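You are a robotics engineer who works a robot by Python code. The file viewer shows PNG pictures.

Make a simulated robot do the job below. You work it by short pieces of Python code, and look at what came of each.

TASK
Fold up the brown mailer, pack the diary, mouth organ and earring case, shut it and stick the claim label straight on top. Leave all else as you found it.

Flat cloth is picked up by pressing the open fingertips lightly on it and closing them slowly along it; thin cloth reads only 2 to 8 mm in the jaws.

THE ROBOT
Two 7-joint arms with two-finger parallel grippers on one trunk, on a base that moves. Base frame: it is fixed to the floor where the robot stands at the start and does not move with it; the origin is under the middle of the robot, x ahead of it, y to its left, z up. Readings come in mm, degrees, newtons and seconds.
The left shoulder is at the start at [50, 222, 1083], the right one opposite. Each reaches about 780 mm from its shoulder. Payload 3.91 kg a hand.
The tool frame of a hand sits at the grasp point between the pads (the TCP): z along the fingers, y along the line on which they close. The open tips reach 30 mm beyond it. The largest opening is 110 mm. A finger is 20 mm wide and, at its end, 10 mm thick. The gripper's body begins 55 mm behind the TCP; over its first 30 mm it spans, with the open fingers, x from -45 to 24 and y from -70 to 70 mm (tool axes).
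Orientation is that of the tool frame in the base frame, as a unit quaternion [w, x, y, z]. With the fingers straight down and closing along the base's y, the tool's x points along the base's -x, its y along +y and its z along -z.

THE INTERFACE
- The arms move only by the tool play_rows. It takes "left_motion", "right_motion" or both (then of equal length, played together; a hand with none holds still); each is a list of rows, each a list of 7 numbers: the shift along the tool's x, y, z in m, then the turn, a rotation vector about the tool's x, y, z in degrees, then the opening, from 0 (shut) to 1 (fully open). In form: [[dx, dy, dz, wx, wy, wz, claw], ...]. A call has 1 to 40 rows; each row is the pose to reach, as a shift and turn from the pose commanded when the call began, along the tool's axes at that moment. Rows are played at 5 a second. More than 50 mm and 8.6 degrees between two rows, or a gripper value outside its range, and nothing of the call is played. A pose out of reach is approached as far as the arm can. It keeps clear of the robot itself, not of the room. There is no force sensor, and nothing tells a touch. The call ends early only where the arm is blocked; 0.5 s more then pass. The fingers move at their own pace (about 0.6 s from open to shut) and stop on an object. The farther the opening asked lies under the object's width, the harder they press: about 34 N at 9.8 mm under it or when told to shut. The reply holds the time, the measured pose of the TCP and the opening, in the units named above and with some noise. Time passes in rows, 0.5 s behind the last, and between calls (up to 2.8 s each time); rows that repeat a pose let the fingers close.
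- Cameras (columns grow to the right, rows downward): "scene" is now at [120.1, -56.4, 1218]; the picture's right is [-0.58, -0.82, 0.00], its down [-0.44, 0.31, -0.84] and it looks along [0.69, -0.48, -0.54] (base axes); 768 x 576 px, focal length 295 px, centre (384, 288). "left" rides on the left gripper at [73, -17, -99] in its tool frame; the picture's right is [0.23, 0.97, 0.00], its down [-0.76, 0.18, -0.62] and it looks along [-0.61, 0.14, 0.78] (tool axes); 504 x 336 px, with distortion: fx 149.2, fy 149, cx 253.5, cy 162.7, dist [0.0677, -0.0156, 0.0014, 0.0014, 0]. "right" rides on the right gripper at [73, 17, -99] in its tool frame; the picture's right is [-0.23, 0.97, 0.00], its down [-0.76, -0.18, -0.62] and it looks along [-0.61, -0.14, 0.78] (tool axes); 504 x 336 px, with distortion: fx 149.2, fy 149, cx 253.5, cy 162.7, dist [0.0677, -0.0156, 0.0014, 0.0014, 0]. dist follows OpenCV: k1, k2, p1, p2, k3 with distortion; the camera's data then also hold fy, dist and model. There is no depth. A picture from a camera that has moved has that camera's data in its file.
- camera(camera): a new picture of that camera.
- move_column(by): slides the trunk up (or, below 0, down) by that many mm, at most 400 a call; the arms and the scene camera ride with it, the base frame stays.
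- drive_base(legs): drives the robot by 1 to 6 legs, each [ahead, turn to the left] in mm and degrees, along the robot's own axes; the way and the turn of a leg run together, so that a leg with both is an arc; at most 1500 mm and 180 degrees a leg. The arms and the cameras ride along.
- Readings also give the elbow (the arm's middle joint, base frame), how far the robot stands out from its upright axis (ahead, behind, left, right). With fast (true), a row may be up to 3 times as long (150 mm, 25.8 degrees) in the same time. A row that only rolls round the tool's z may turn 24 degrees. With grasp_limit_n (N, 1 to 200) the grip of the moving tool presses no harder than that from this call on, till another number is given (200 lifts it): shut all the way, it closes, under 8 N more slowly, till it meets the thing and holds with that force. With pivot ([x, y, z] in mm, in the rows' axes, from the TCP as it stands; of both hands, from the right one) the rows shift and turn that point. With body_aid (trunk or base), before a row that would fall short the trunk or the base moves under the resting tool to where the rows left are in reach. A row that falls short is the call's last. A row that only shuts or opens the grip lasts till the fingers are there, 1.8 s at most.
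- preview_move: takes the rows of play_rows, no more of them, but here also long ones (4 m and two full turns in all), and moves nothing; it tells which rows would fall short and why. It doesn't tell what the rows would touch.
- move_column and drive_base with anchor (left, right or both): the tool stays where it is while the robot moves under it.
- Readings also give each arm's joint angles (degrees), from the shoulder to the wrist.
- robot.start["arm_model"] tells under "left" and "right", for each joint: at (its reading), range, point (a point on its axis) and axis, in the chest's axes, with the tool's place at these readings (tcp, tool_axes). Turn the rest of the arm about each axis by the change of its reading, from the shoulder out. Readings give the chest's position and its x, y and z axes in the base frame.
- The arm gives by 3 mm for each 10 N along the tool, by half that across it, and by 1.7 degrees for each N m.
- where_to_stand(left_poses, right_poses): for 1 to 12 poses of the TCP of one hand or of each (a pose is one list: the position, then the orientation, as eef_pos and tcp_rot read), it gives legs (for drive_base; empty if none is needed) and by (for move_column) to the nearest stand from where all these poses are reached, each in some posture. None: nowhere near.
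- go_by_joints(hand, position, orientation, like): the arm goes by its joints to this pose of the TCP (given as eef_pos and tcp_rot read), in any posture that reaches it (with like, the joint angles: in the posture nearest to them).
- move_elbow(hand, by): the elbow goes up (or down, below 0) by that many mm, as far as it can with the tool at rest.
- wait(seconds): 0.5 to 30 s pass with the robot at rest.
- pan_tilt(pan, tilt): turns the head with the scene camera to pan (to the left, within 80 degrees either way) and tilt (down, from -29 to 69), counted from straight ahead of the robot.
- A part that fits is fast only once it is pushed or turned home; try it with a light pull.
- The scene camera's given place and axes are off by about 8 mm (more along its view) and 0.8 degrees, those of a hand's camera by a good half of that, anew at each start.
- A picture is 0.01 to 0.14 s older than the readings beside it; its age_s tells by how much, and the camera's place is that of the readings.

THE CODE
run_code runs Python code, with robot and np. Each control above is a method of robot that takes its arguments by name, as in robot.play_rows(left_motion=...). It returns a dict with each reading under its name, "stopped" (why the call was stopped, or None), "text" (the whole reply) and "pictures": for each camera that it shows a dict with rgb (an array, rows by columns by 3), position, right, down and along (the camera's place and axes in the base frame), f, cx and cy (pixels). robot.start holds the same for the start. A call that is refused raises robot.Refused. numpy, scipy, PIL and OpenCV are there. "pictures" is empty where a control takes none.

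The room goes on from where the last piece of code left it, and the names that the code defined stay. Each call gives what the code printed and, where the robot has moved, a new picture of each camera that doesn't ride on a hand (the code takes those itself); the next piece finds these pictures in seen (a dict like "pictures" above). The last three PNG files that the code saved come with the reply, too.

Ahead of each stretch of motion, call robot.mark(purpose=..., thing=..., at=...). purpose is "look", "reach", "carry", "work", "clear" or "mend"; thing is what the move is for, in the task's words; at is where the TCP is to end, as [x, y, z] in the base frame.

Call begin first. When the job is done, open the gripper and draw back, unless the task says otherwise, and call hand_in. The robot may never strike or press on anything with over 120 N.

Request:
begin()

```text
The code runs in /workdir/runs/start0.
time_s: 0.0
left_eef_pos: [340.9, 10.5, 1106.7]
left_tcp_rot: [0.0, 0.0, 1.0, 0.0]
left_opening: 109.8
left_joint angles: [110.4, 14.5, -71.3, 96.8, -66.1, 109.9, -90.2]
left_elbow: [320.4, 280.4, 1191.6]
right_eef_pos: [270.0, -299.4, 1092.4]
right_tcp_rot: [0.0, 0.001, 1.0, 0.0]
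right_opening: 109.9
right_joint angles: [0.0, 113.3, 34.6, 124.8, -50.5, 101.7, -133.6]
right_elbow: [65.5, -490.8, 1211.5]
trunk travel left (down, up): [-325.0, 157.0]
robot x, y, heading: [-0.5, 3.4, -0.2]
stands out: [396.0, 293.0, 339.0, 563.0]
chest position: [0.1, -0.5, 1082.8]
chest axes: [[1.0, 0.0, 0.0], [0.0, 1.0, 0.0], [0.0, 0.0, 1.0]]
head pan, tilt: [-35.2, 32.9]
at 0 s; pictures: scene
```

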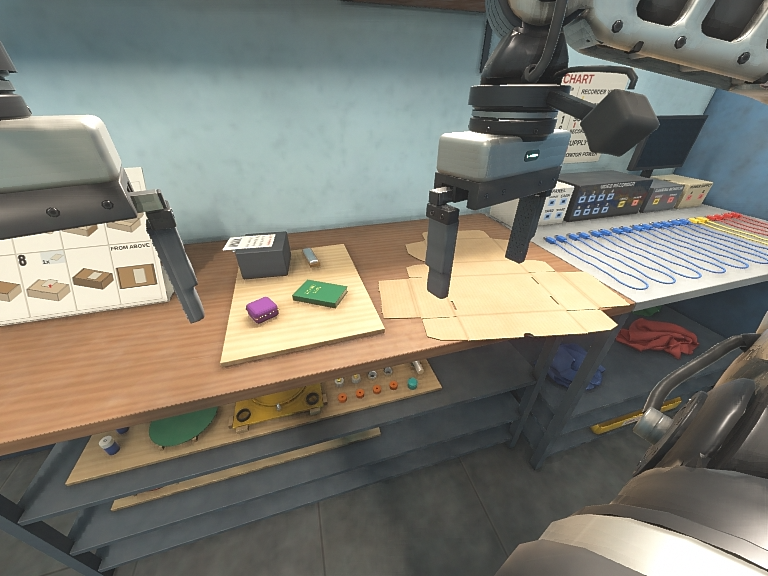

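```python
from PIL import Image
import json
s=robot.start
for k,v in s.items():
    if k not in('pictures',): print(k, v)
p=s['pictures']['scene']
print({k:v for k,v in p.items() if k!='rgb'})
def save(p,name,scale=1,box=None):
    im=Image.fromarray(p['rgb'] if isinstance(p,dict) else p)
    if box: im=im.crop(box)
    if scale!=1: im=im.resize((int(im.width*scale),int(im.height*scale)),Image.LANCZOS)
    im.save(name)
L=robot.camera(camera='left')['pictures']['left']
R=robot.camera(camera='right')['pictures']['right']
save(L,'l.png',2);save(R,'r.png',2); save(p,'s.png',3,(200,190,660,380))
print({k:v for k,v in L.items() if k!='rgb'})
```

```text
stopped None
text time_s: 0.0
left_eef_pos: [340.9, 10.5, 1106.7]
left_tcp_rot: [0.0, 0.0, 1.0, 0.0]
left_opening: 109.8
left_joint angles: [110.4, 14.5, -71.3, 96.8, -66.1, 109.9, -90.2]
left_elbow: [320.4, 280.4, 1191.6]
right_eef_pos: [270.0, -299.4, 1092.4]
right_tcp_rot: [0.0, 0.001, 1.0, 0.0]
right_opening: 109.9
right_joint angles: [0.0, 113.3, 34.6, 124.8, -50.5, 101.7, -133.6]
right_elbow: [65.5, -490.8, 1211.5]
trunk travel left (down, up): [-325.0, 157.0]
robot x, y, heading: [-0.5, 3.4, -0.2]
stands out: [396.0, 293.0, 339.0, 563.0]
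chest position: [0.1, -0.5, 1082.8]
chest axes: [[1.0, 0.0, 0.0], [0.0, 1.0, 0.0], [0.0, 0.0, 1.0]]
head pan, tilt: [-35.2, 32.9]
time_s 0.0
left_eef_pos [340.9, 10.5, 1106.7]
left_tcp_rot [0.0, 0.0, 1.0, 0.0]
left_opening 109.8
left_joint angles [110.4, 14.5, -71.3, 96.8, -66.1, 109.9, -90.2]
left_elbow [320.4, 280.4, 1191.6]
right_eef_pos [270.0, -299.4, 1092.4]
right_tcp_rot [0.0, 0.001, 1.0, 0.0]
right_opening 109.9
right_joint angles [0.0, 113.3, 34.6, 124.8, -50.5, 101.7, -133.6]
right_elbow [65.5, -490.8, 1211.5]
trunk travel left (down, up) [-325.0, 157.0]
robot x, y, heading [-0.5, 3.4, -0.2]
stands out [396.0, 293.0, 339.0, 563.0]
chest position [0.1, -0.5, 1082.8]
chest axes [[1.0, 0.0, 0.0], [0.0, 1.0, 0.0], [0.0, 0.0, 1.0]]
head pan, tilt [-35.2, 32.9]
arm_model {'left': {'at': [110.43, 14.53, -71.3, 96.83, -66.09, 109.89, -90.18], 'range': [[-66.0, 170.0], [-23.0, 147.0], [-147.0, 147.0], [2.0, 144.0], [-164.0, 164.0], [-115.0, 115.0], [-172.0, 172.0]], 'point': [[50.0, 157.8, 0.0], [50.0, 222.2, 0.0], [131.0, 244.6, 30.2], [322.2, 278.6, 108.2], [340.7, 194.7, 147.2], [341.1, 10.6, 213.9], [341.1, 10.6, 158.9]], 'axis': [[0.0, -1.0, 0.0], [-0.349, 0.0, 0.9371], [-0.9071, -0.2509, -0.3378], [0.406, -0.3104, -0.8595], [-0.0022, 0.9402, -0.3406], [1.0, 0.0024, 0.0], [0.0, 0.0004, 1.0]], 'slides': [False, False, False, False, False, False, False], 'tcp': [341.1, 10.5, 23.9], 'tool_axes': [[-1.0, 0.0007, 0.0], [0.0007, 1.0, -0.0004], [0.0, -0.0004, -1.0]]}, 'right': {'at': [0.04, 113.32, 34.63, 124.77, -50.5, 101.72, -133.57], 'range': [[-66.0, 170.0], [-23.0, 147.0], [-147.0, 147.0], [2.0, 144.0], [-164.0, 164.0], [-115.0, 115.0], [-172.0, 172.0]], 'point': [[50.0, -157.8, 0.0], [50.0, -222.2, 0.0], [50.0, -304.2, 35.3], [66.4, -491.0, 128.2], [138.0, -438.3,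 159.4], [270.4, -299.5, 199.3], [270.4, -299.5, 144.3]], 'axis': [[0.0, -1.0, 0.0], [-1.0, 0.0, -0.0006], [-0.0003, -0.9183, 0.3958], [-0.5687, 0.3257, 0.7553], [0.6758, 0.7084, 0.2034], [-0.7235, 0.6903, -0.0004], [0.0004, -0.0001, -1.0]], 'slides': [False, False, False, False, False, False, False], 'tcp': [270.5, -299.5, 9.3], 'tool_axes': [[-1.0, 0.0015, -0.0004], [0.0015, 1.0, -0.0001], [0.0004, -0.0001, -1.0]]}}
{'position': array([ 120.1,  -56.4, 1218. ]), 'right': array([-0.576 , -0.8174,  0.    ]), 'down': array([-0.4438,  0.3127, -0.8398]), 'along': array([ 0.6865, -0.4837, -0.5429]), 'f': 294.8, 'cx': 384.0, 'cy': 288.0, 'age_s': 0.039}
{'position': array([ 268.3,   -6.9, 1205.8]), 'right': array([-2.253e-01,  9.743e-01, -6.000e-04]), 'down': array([0.7621, 0.1766, 0.623 ]), 'along': array([ 0.6071,  0.1399, -0.7822]), 'f': 149.2, 'cx': 253.5, 'cy': 162.7, 'fy': 149.0, 'dist': array([ 0.0677, -0.0156,  0.0014,  0.0014,  0.    ]), 'model': 'radial', 'age_s': 0.032}
at 0 s; pictures: l.png, r.png, s.png
```

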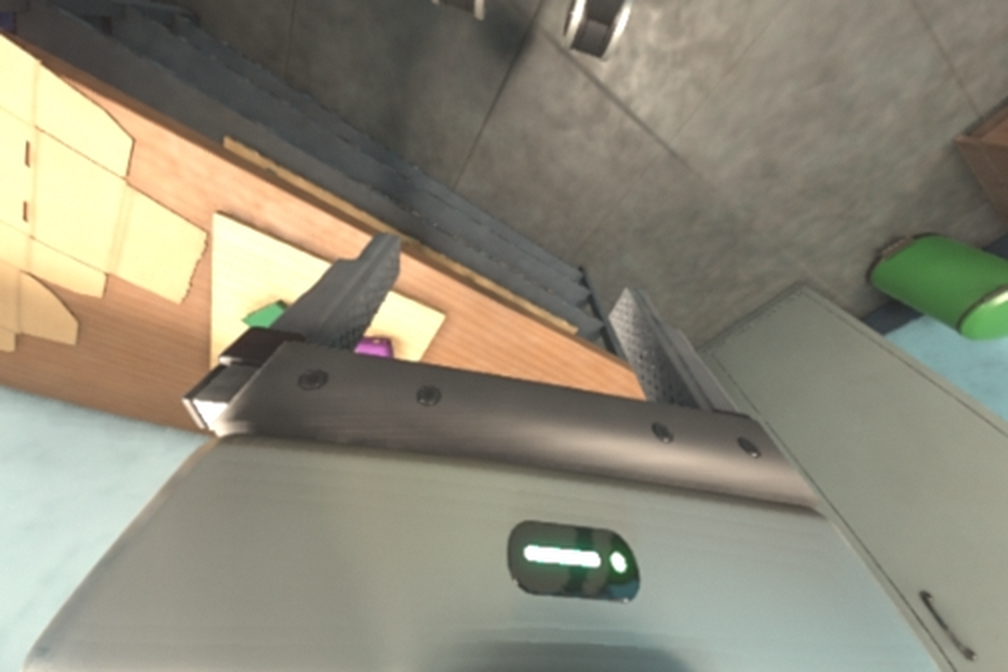

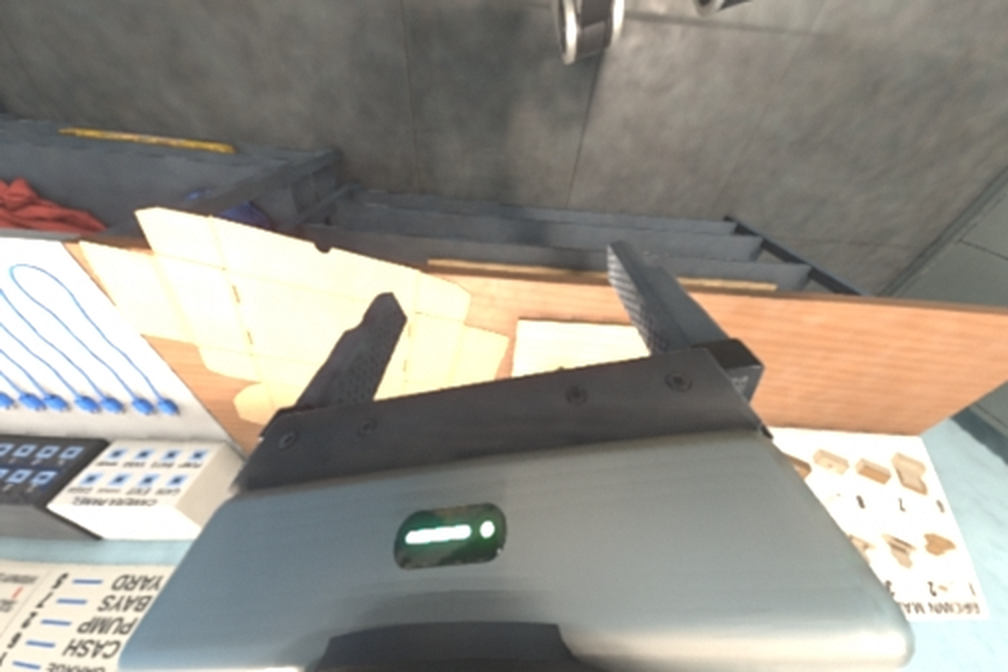

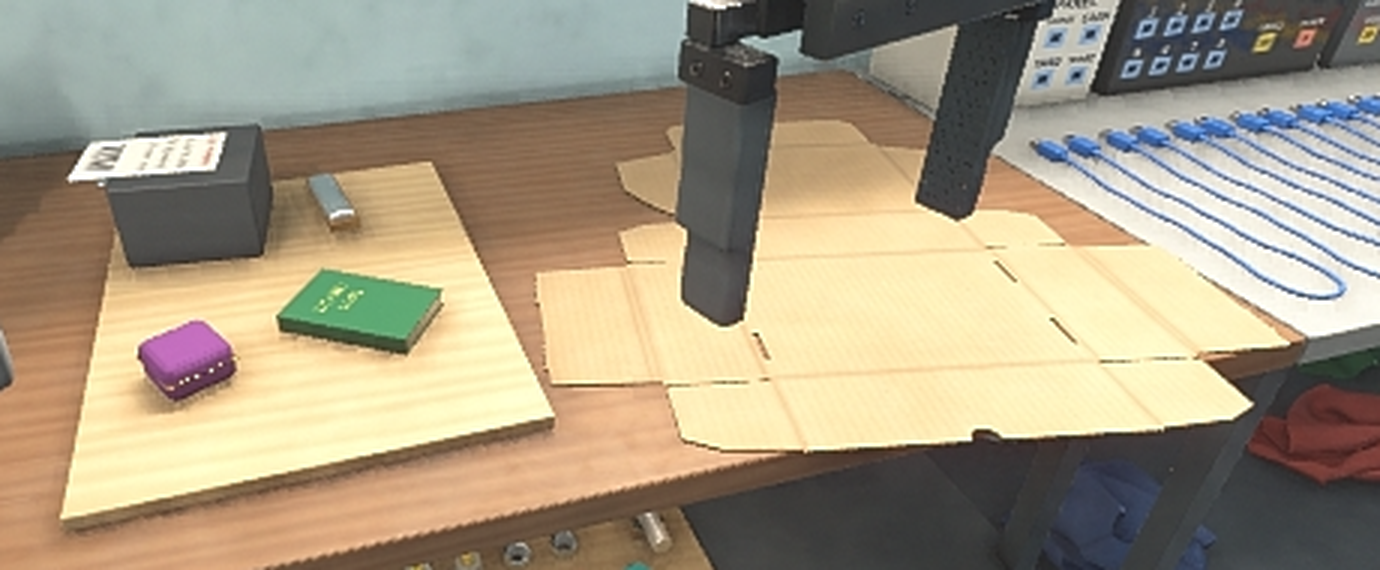

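```python
S0=robot.start['pictures']['scene']; L0=L; R0=R
robot.mark(purpose='look',thing='folding instruction sheet',at=[340.9,10.5,1106.7])
r=robot.pan_tilt(pan=5,tilt=25)
print(r['text'])
S1=robot.camera(camera='scene')['pictures']['scene']
save(S1,'s1.png',2)
save(R0,'r.png',6,(370,200,504,320))
```

```text
time_s: 1.5
left_eef_pos: [340.9, 10.5, 1106.7]
left_tcp_rot: [0.0, 0.0, 1.0, 0.0]
left_opening: 109.8
left_joint angles: [110.4, 14.5, -71.3, 96.8, -66.1, 109.9, -90.2]
left_elbow: [320.4, 280.4, 1191.6]
right_eef_pos: [270.0, -299.5, 1092.4]
right_tcp_rot: [0.0, 0.001, 1.0, 0.0]
right_opening: 109.9
right_joint angles: [0.0, 113.3, 34.6, 124.8, -50.5, 101.7, -133.6]
right_elbow: [65.5, -490.8, 1211.5]
trunk travel left (down, up): [-325.0, 157.0]
robot x, y, heading: [-0.5, 3.4, -0.2]
stands out: [396.0, 293.0, 339.0, 563.0]
chest position: [0.1, -0.5, 1082.8]
chest axes: [[1.0, 0.0, 0.0], [0.0, 1.0, 0.0], [0.0, 0.0, 1.0]]
head pan, tilt: [4.9, 24.9]
at 1 s; pictures: scene, s1.png, r.png
```

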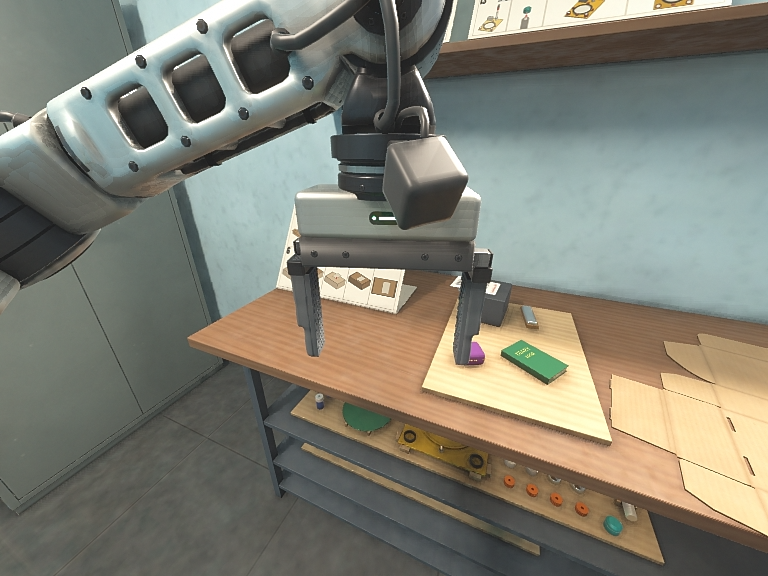

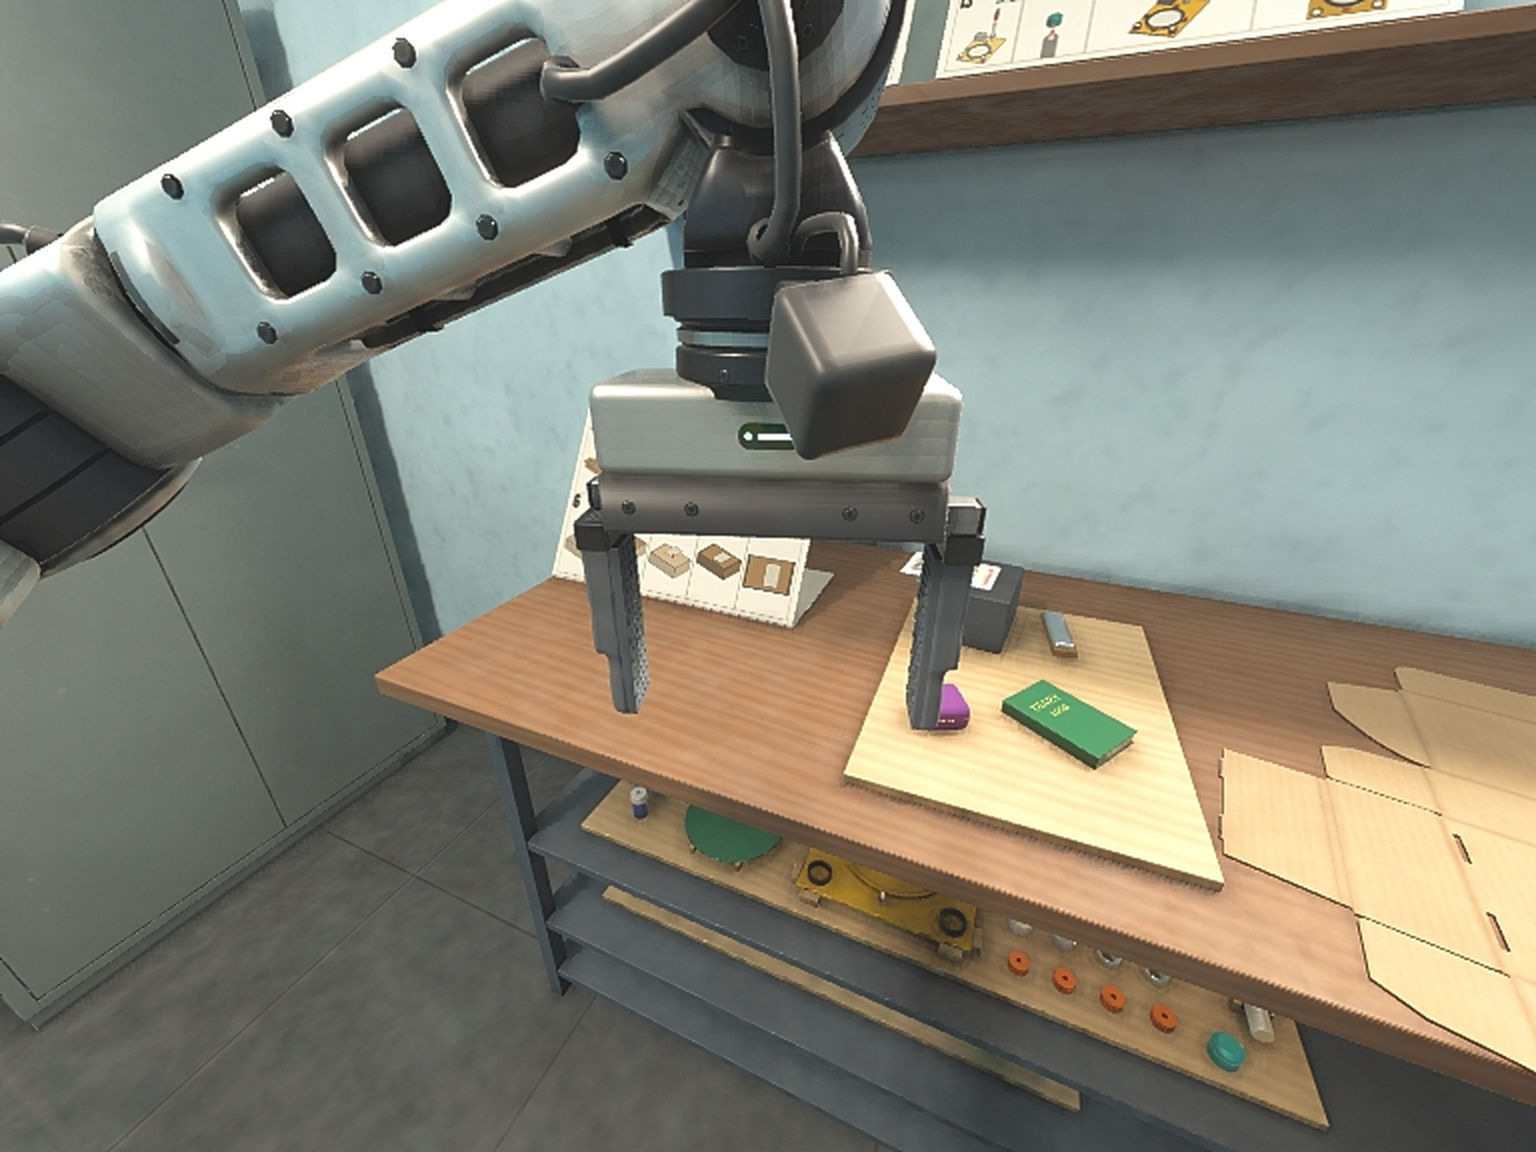

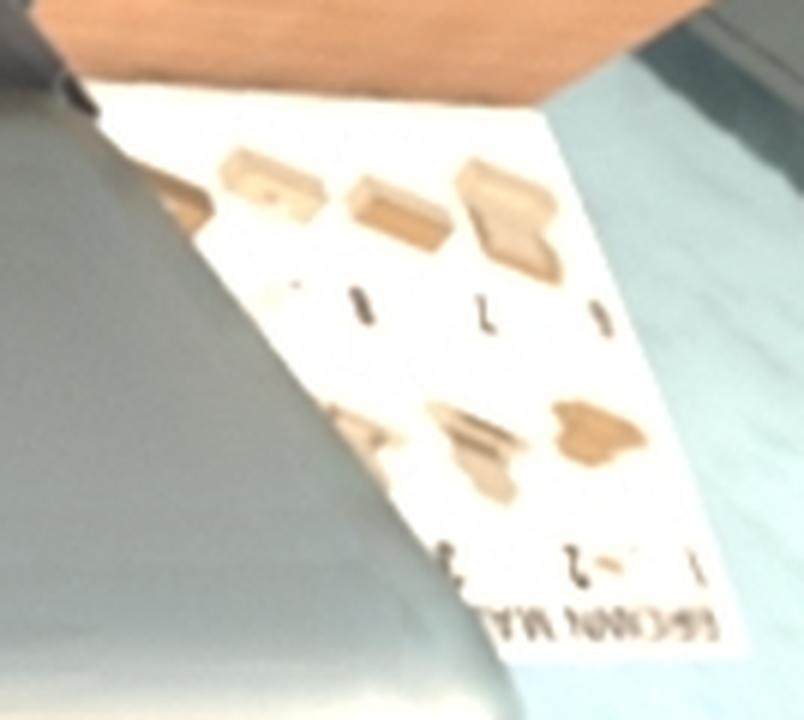

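```python
import cv2
from scipy.spatial.transform import Rotation as Rot
np.set_printoptions(precision=1,suppress=True,linewidth=160)
def ray(p,u,v):
    if 'dist' in p:
        K=np.array([[p['f'],0,p['cx']],[0,p['fy'],p['cy']],[0,0,1.]])
        x,y=cv2.undistortPointsIter(np.array([[[u,v]]],float),K,np.array(p['dist'],float),None,None,(cv2.TERM_CRITERIA_COUNT,50,0))[0,0]
    else:
        x=(u-p['cx'])/p['f'];y=(v-p['cy'])/p['f']
    d=np.array(p['along'])+x*np.array(p['right'])+y*np.array(p['down'])
    return np.array(p['position'],float),d/np.linalg.norm(d)
def hit(p,u,v,z):
    o,d=ray(p,u,v); return o+d*(z-o[2])/d[2]
def hitpl(p,u,v,p0,n):
    o,d=ray(p,u,v); return o+d*np.dot(np.array(p0)-o,n)/np.dot(d,n)
def proj(p,X):
    X=np.asarray(X,float)-p['position']
    z=X@p['along'];x=X@p['right']/z;y=X@p['down']/z
    if 'dist' in p:
        k1,k2,p1,p2,k3=p['dist'];r2=x*x+y*y
        bad=r2>5.0
        f=1+k1*r2+k2*r2**2+k3*r2**3
        x,y=x*f+2*p1*x*y+p2*(r2+2*x*x),y*f+p1*(r2+2*y*y)+2*p2*x*y
        uv=np.stack([p['cx']+p['f']*x,p['cy']+p['fy']*y],-1)
        uv=np.where(np.asarray(bad|(z<=0))[...,None],-1e3,uv)
        return uv
    uv=np.stack([p['cx']+p['f']*x,p['cy']+p['f']*y],-1)
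    return np.where(np.asarray(z<=0)[...,None],-1e3,uv)
def tri(obs):
    A=np.zeros((3,3));b=np.zeros(3);rs=[]
    for p,u,v in obs:
        o,d=ray(p,u,v);M=np.eye(3)-np.outer(d,d);A+=M;b+=M@o;rs.append((o,M))
    X=np.linalg.solve(A,b)
    return X,np.array([np.linalg.norm(M@(X-o)) for o,M in rs])
# board corners
print(tri([(S0,221.5,361.5),(S1,422.5,387.5),(L0,222.5,157)]))
print(tri([(S0,384.5,329),(S1,611.5,440.5),(L0,107,106),(R0,258.5,160)]))
# blank corners
print(tri([(S0,379,281),(S1,611.5,374.5),(L0,90.5,151.5)]))
print(tri([(S0,384,318),(S1,611,427),(L0,103,116),(R0,254,168.5)]))
print(tri([(S0,616.5,325),(R0,68,105)]))
print(tri([(S0,529,335),(R0,161,123)]))
```

```text
(array([533. , -31.8, 866. ]), array([5. , 8.2, 4.3]))
(array([ 484.1, -324.8,  820.3]), array([10.4,  7.3,  9.1,  8.8]))
(array([ 595.4, -373.5,  863.7]), array([4.6, 5.1, 1.7]))
(array([ 518.4, -347.4,  814.4]), array([10.8,  8.4,  9.9,  8.1]))
(array([ 222.3, -713.4,  830. ]), array([4.9, 4.9]))
(array([ 307.9, -546.2,  823.5]), array([6.5, 6.5]))
at 1 s; pictures: none, as the robot has not moved
```

```python
for nm,p in (('S0',S0),('S1',S1),('L0',L0),('R0',R0)):
    print(nm,{k:np.round(v,4).tolist() if isinstance(v,np.ndarray) else v for k,v in p.items() if k!='rgb'})
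def ortho(p,z,x0,x1,y0,y1,s=1.0,interp=cv2.INTER_CUBIC):
    # image: up=+x, left=+y
    xs=np.arange(x1,x0,-1/s);ys=np.arange(y1,y0,-1/s)
    X,Y=np.meshgrid(xs,ys,indexing='ij')
    P=np.stack([X,Y,np.full_like(X,z)],-1)
    uv=proj(p,P).astype(np.float32)
    return cv2.remap(p['rgb'],uv[...,0]-0.0,uv[...,1]-0.0,interp)
z=830
ims=[ortho(p,z,150,950,-900,100,0.8) for p in (S0,S1,L0,R0)]
Image.fromarray(np.vstack([np.hstack(ims[:2]),np.hstack(ims[2:])])).save('o.png')
```

```text
S0 {'position': [120.1, -56.4, 1218.0], 'right': [-0.576, -0.8174, 0.0], 'down': [-0.4438, 0.3127, -0.8398], 'along': [0.6865, -0.4837, -0.5429], 'f': 294.8, 'cx': 384.0, 'cy': 288.0, 'age_s': 0.039}
S1 {'position': [141.3, 8.7, 1231.8], 'right': [0.0857, -0.9963, 0.0], 'down': [-0.4201, -0.0361, -0.9068], 'along': [0.9034, 0.0777, -0.4216], 'f': 294.8, 'cx': 384.0, 'cy': 288.0, 'age_s': 0.04}
L0 {'position': [268.3, -6.9, 1205.8], 'right': [-0.2253, 0.9743, -0.0006], 'down': [0.7621, 0.1766, 0.623], 'along': [0.6071, 0.1399, -0.7822], 'f': 149.2, 'cx': 253.5, 'cy': 162.7, 'fy': 149.0, 'dist': [0.0677, -0.0156, 0.0014, 0.0014, 0.0], 'model': 'radial', 'age_s': 0.032}
R0 {'position': [196.9, -281.2, 1191.0], 'right': [0.228, 0.9737, -0.0014], 'down': [0.7618, -0.1775, 0.623], 'along': [0.6064, -0.1431, -0.7822], 'f': 149.2, 'cx': 253.5, 'cy': 162.7, 'fy': 149.0, 'dist': [0.0677, -0.0156, 0.0014, 0.0014, 0.0], 'model': 'radial', 'age_s': 0.051}
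at 1 s; pictures: o.png
```

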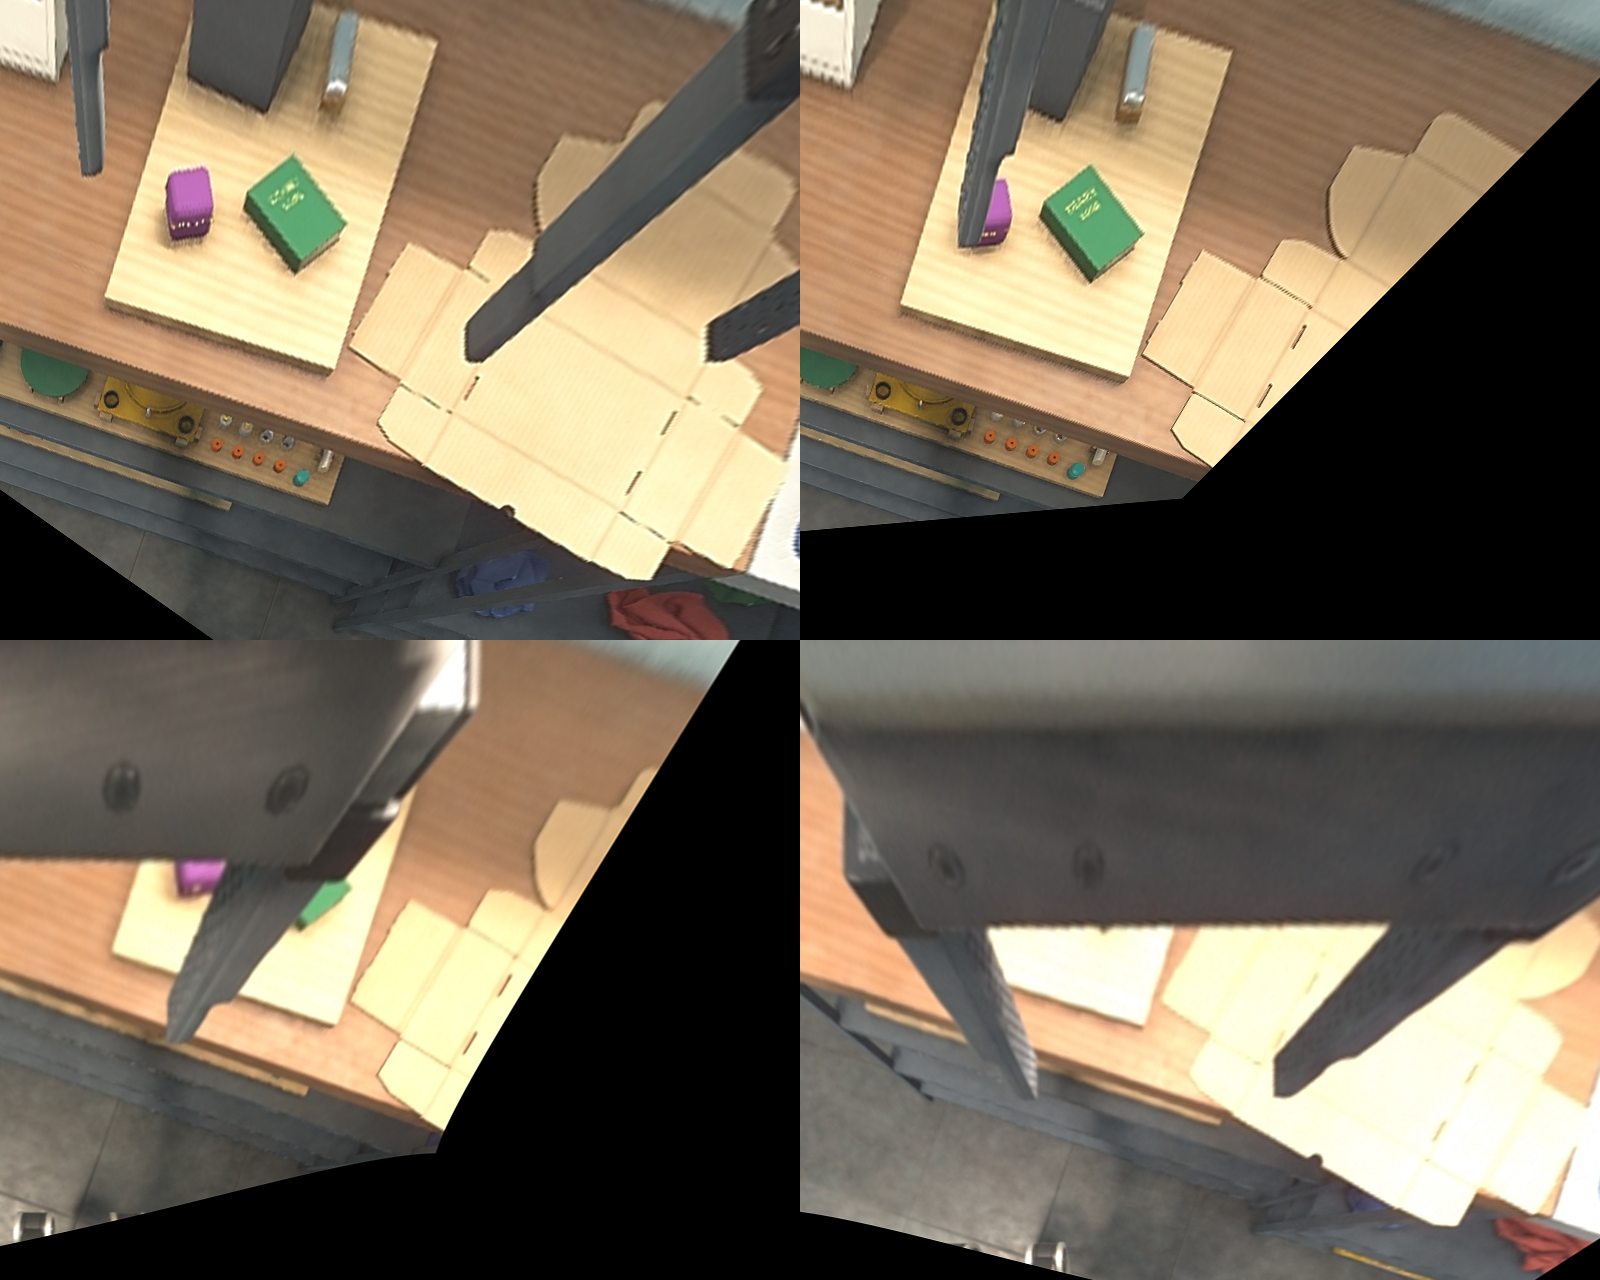

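```python
from scipy.spatial.transform import Slerp
def q2R(q): return Rot.from_quat([q[1],q[2],q[3],q[0]])
def R2q(R):
    q=R.as_quat(); return [float(q[3]),float(q[0]),float(q[1]),float(q[2])]
cmd={}; last={}
def sync(r,hands=('left','right')):
    for h in hands:
        g=cmd[h][2] if h in cmd else 110.
        cmd[h]=(np.array(r[h+'_eef_pos'],float),q2R(r[h+'_tcp_rot']),g)
    last.update({k:v for k,v in r.items() if k not in('pictures','text')})
sync(r)
def brief(r):
    for h in('left','right'):
        R=q2R(r[h+'_tcp_rot']); e=np.array(r[h+'_eef_pos'])-cmd[h][0]
        print(h,r[h+'_eef_pos'],'err',e,'rot err',np.degrees((R*cmd[h][1].inv()).as_rotvec()),'open',r[h+'_opening'],'q',r[h+'_joint angles'],'elb',r[h+'_elbow'])
    print('t',r['time_s'],'stopped',r['stopped'],'chest',r['chest position'])
def interp(a,b,t):
    return (a[0]+(b[0]-a[0])*t, Rot.from_rotvec((b[1]*a[1].inv()).as_rotvec()*t)*a[1], a[2]+(b[2]-a[2])*t)
def nrows(a,b,v,w):
    rv=np.degrees((a[1].inv()*b[1]).as_rotvec())
    return max(1,int(np.ceil(max(np.linalg.norm(b[0]-a[0])/v,np.linalg.norm(rv)/w)-1e-6)))
def torows(h,poses,start=None):
    p0,R0_,_=start or cmd[h]
    return [[*(R0_.inv().apply(p-p0)/1000).tolist(),*np.degrees((R0_.inv()*R).as_rotvec()).tolist(),float(np.clip(g/110,0,1))] for p,R,g in poses]
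def lin(a,b,v=40,w=8,n=None):
    n=n or nrows(a,b,v,w); return [interp(a,b,(i+1)/n) for i in range(n)]
def run(left=None,right=None,quiet=False,**kw):
    n=max(len(left or []),len(right or []))
    P={}
    if left: P['left']=list(left)+[left[-1]]*(n-len(left))
    if right: P['right']=list(right)+[right[-1]]*(n-len(right))
    i=0
    while i<n:
        rem=n-i; m=int(np.ceil(rem/np.ceil(rem/40)))
        a={h+'_motion':torows(h,P[h][i:i+m]) for h in P}
        r=robot.play_rows(**a,**kw)
        for h in P: cmd[h]=P[h][i+m-1]
        last.update({k:v for k,v in r.items() if k not in('pictures','text')})
        extra=[l for l in r['text'].split('\n') if l.split(':')[0] not in KNOWN]
        if extra: print('MSG',extra)
        if r['stopped']:
            print('STOPPED',r['stopped']); brief(r); sync(r,list(P)); return r
        i+=m
    if not quiet: brief(r)
    return r
KNOWN=set(l.split(':')[0] for l in r['text'].split('\n'))
def cam(c): return robot.camera(camera=c)['pictures'][c]
DOWN=q2R([0,0,1,0])
tgt=(np.array([290.,300,1092]),DOWN,110.)
print(robot.preview_move(left_motion=torows('left',lin(cmd['left'],tgt)))['text'])
robot.mark(purpose='look',thing='folding instruction sheet',at=tgt[0].tolist())
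r=run(left=lin(cmd['left'],tgt))
r=robot.pan_tilt(pan=-22,tilt=28)
S2=cam('scene')
save(S2,'s2.png',5,(0,140,300,350))
print(r['text'])
```

```text
every row is in reach
MSG ["left joints allow a turn about the tool's z of: [40.0, -300.0]"]
left [290.6, 300.1, 1092.7] err [0.6 0.1 0.7] rot err [-0.2  0.  -0.1] open 109.8 q [129.1, 73.4, -89.6, 121.4, -58.4, 115.1, -124.8] elb [130.8, 503.5, 1147.8]
right [270.1, -299.5, 1092.2] err [ 0.1  0.  -0.2] rot err [0. 0. 0.] open 109.9 q [0.0, 113.2, 34.5, 124.9, -50.6, 101.6, -133.5] elb [67.0, -491.0, 1211.9]
t 3.5 stopped None chest [-0.8, -0.8, 1083.2]
time_s: 4.8
left_eef_pos: [290.5, 300.0, 1092.8]
left_tcp_rot: [0.0, 0.0, 1.0, 0.0]
left_opening: 109.8
left_joint angles: [129.0, 73.2, -89.5, 121.4, -58.5, 115.2, -124.6]
left_elbow: [133.4, 502.7, 1150.9]
right_eef_pos: [270.0, -299.5, 1092.4]
right_tcp_rot: [0.0, 0.001, 1.0, 0.0]
right_opening: 109.9
right_joint angles: [0.0, 113.2, 34.6, 124.9, -50.6, 101.6, -133.5]
right_elbow: [67.0, -491.0, 1211.9]
trunk travel left (down, up): [-325.0, 157.0]
robot x, y, heading: [-0.5, 3.4, -0.2]
stands out: [338.0, 293.0, 564.0, 564.0]
chest position: [-1.0, -0.7, 1083.2]
chest axes: [[1.0, 0.0, 0.0], [0.0, 1.0, 0.0], [0.0, 0.0, 1.0]]
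head pan, tilt: [-21.9, 27.9]
at 5 s; pictures: scene, s2.png
```

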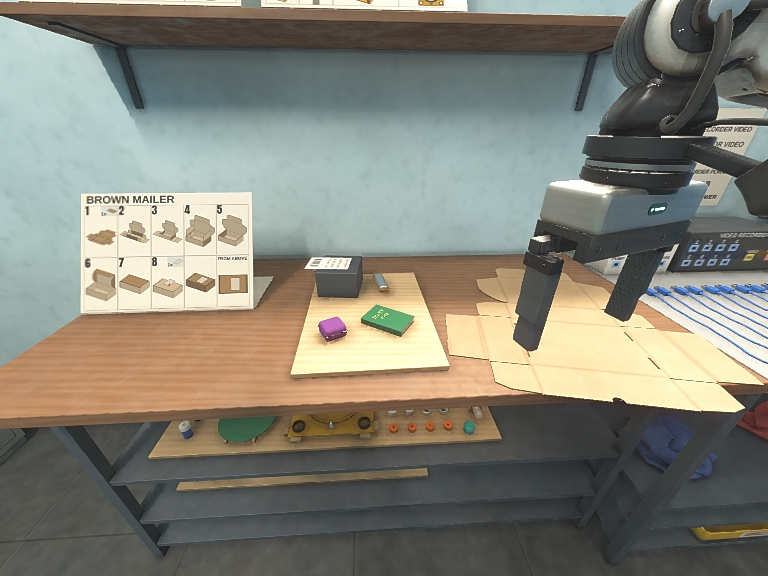

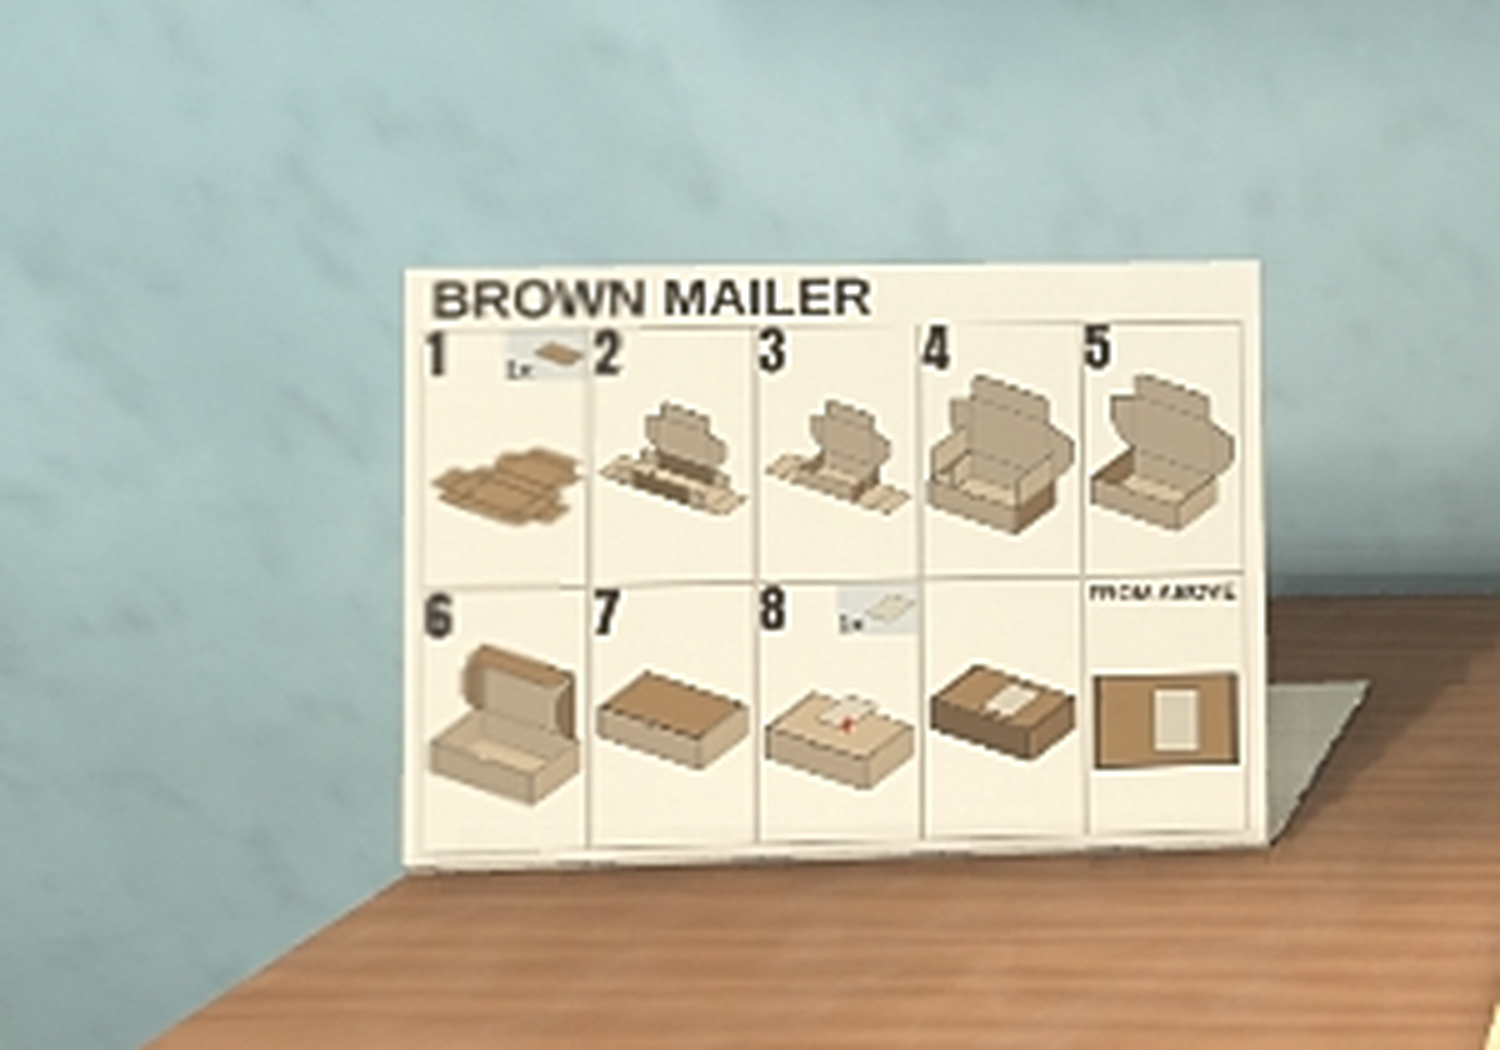

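```python
L2=cam('left');R2=cam('right')
for p,u,v in((L0,299,27),(L0,230,8),(R0,295,30),(R0,362,6)):
    print(hit(p,u,v,50),hit(p,u,v,100))
ims=[ortho(p,60,-200,700,-600,600,0.6) for p in (L0,R0,L2,R2)]
Image.fromarray(np.vstack([np.hstack(ims[:2]),np.hstack(ims[2:])])).save('o.png')
def avg(c,n=6):
    ps=[cam(c) for i in range(n)]
    p=dict(ps[-1]); p['rgb']=np.mean([q['rgb'].astype(float) for q in ps],0).round().astype(np.uint8)
    p['position']=np.mean([q['position'] for q in ps],0)
    return p
S2=avg('scene',6)
save(S2,'s2.png',10,(145,250,260,312))
save(S2,'s3.png',8,(285,245,455,380))
```

```text
[160.4 227.6  50. ] [165.1 217.4 100. ]
[ 174.1 -157.8   50. ] [ 178.2 -151.3  100. ]
[210.3 -49.2  50. ] [209.7 -59.4 100. ]
[203.1 286.1  50. ] [202.8 261.2 100. ]
at 5 s; pictures: o.png, s2.png, s3.png
```

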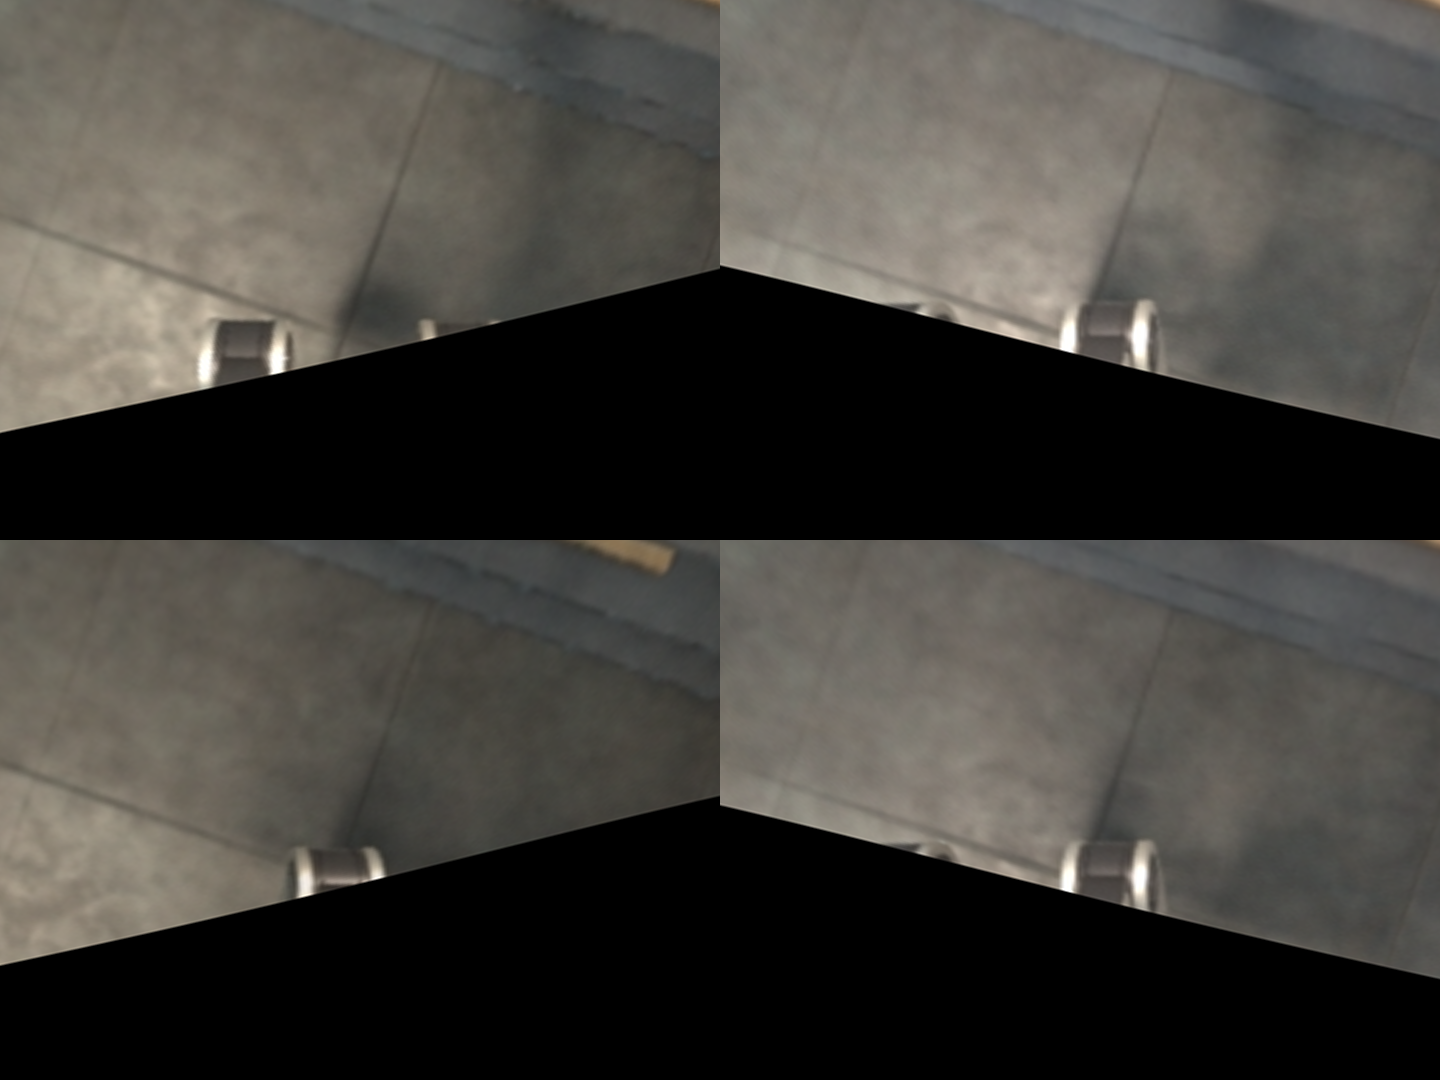

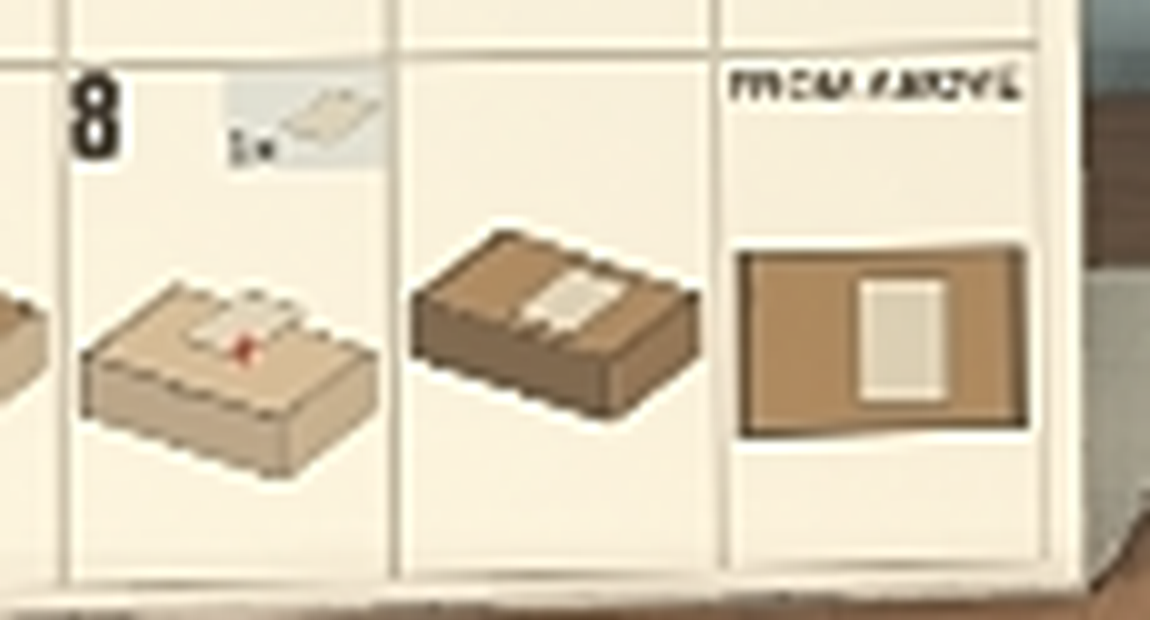

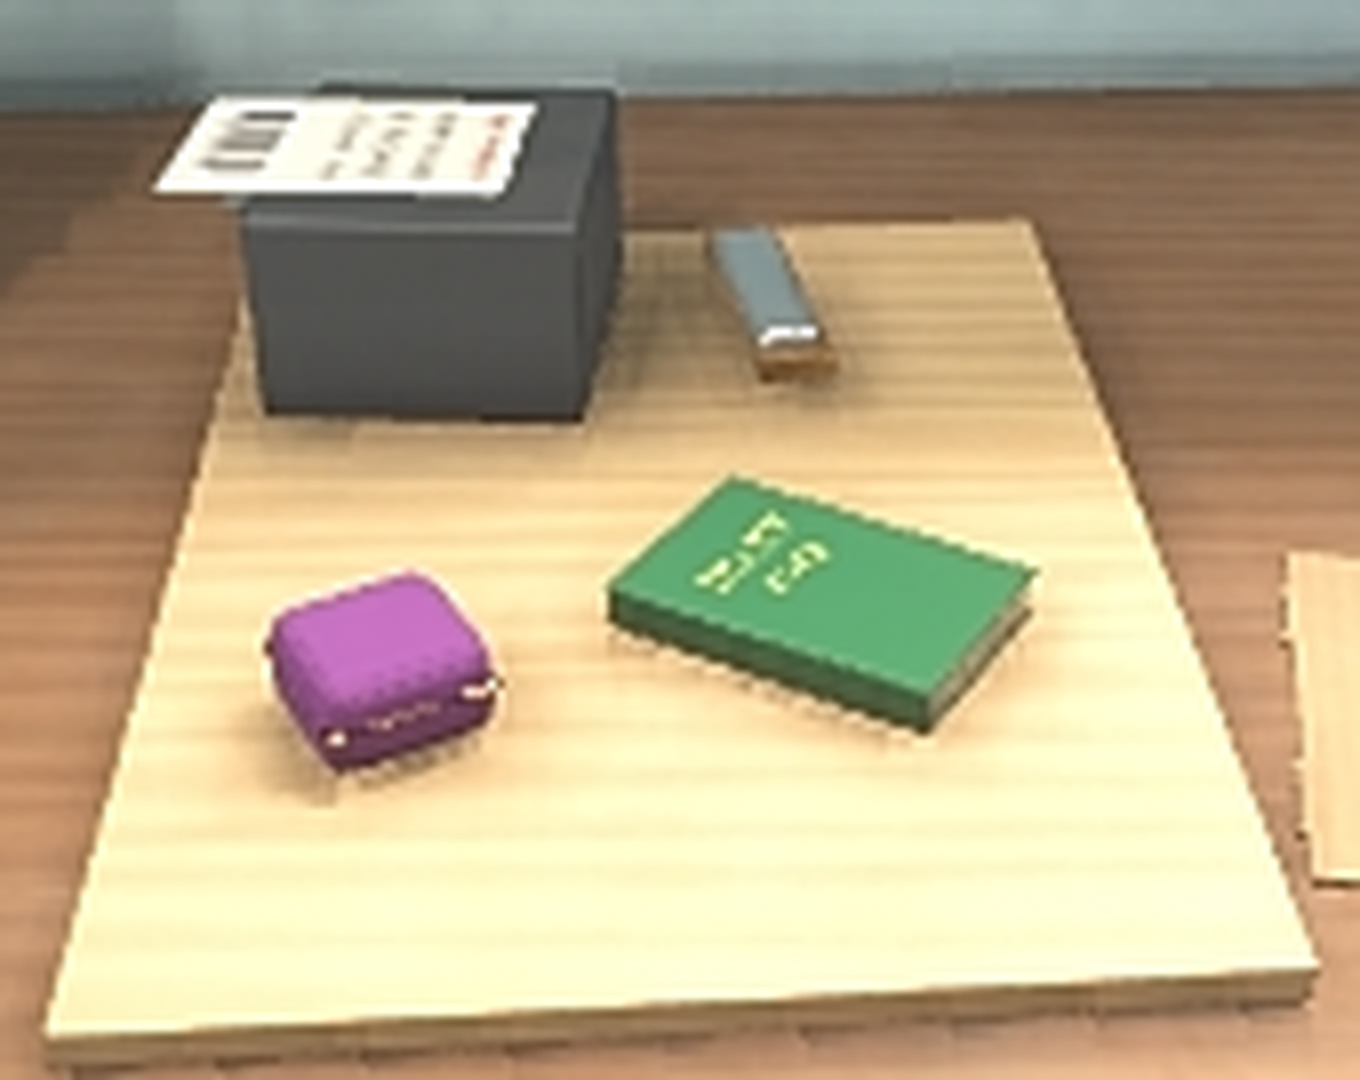

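```python
robot.mark(purpose='look',thing='floor on the way to the brown mailer',at=cmd['right'][0].tolist())
r=robot.pan_tilt(pan=-78,tilt=30)
S3=avg('scene',3)
Image.fromarray(np.hstack([ortho(p,830,150,900,-950,-250,1.2) for p in (S2,S3)])).save('o.png')
```

```text
at 6 s; pictures: scene, o.png
```

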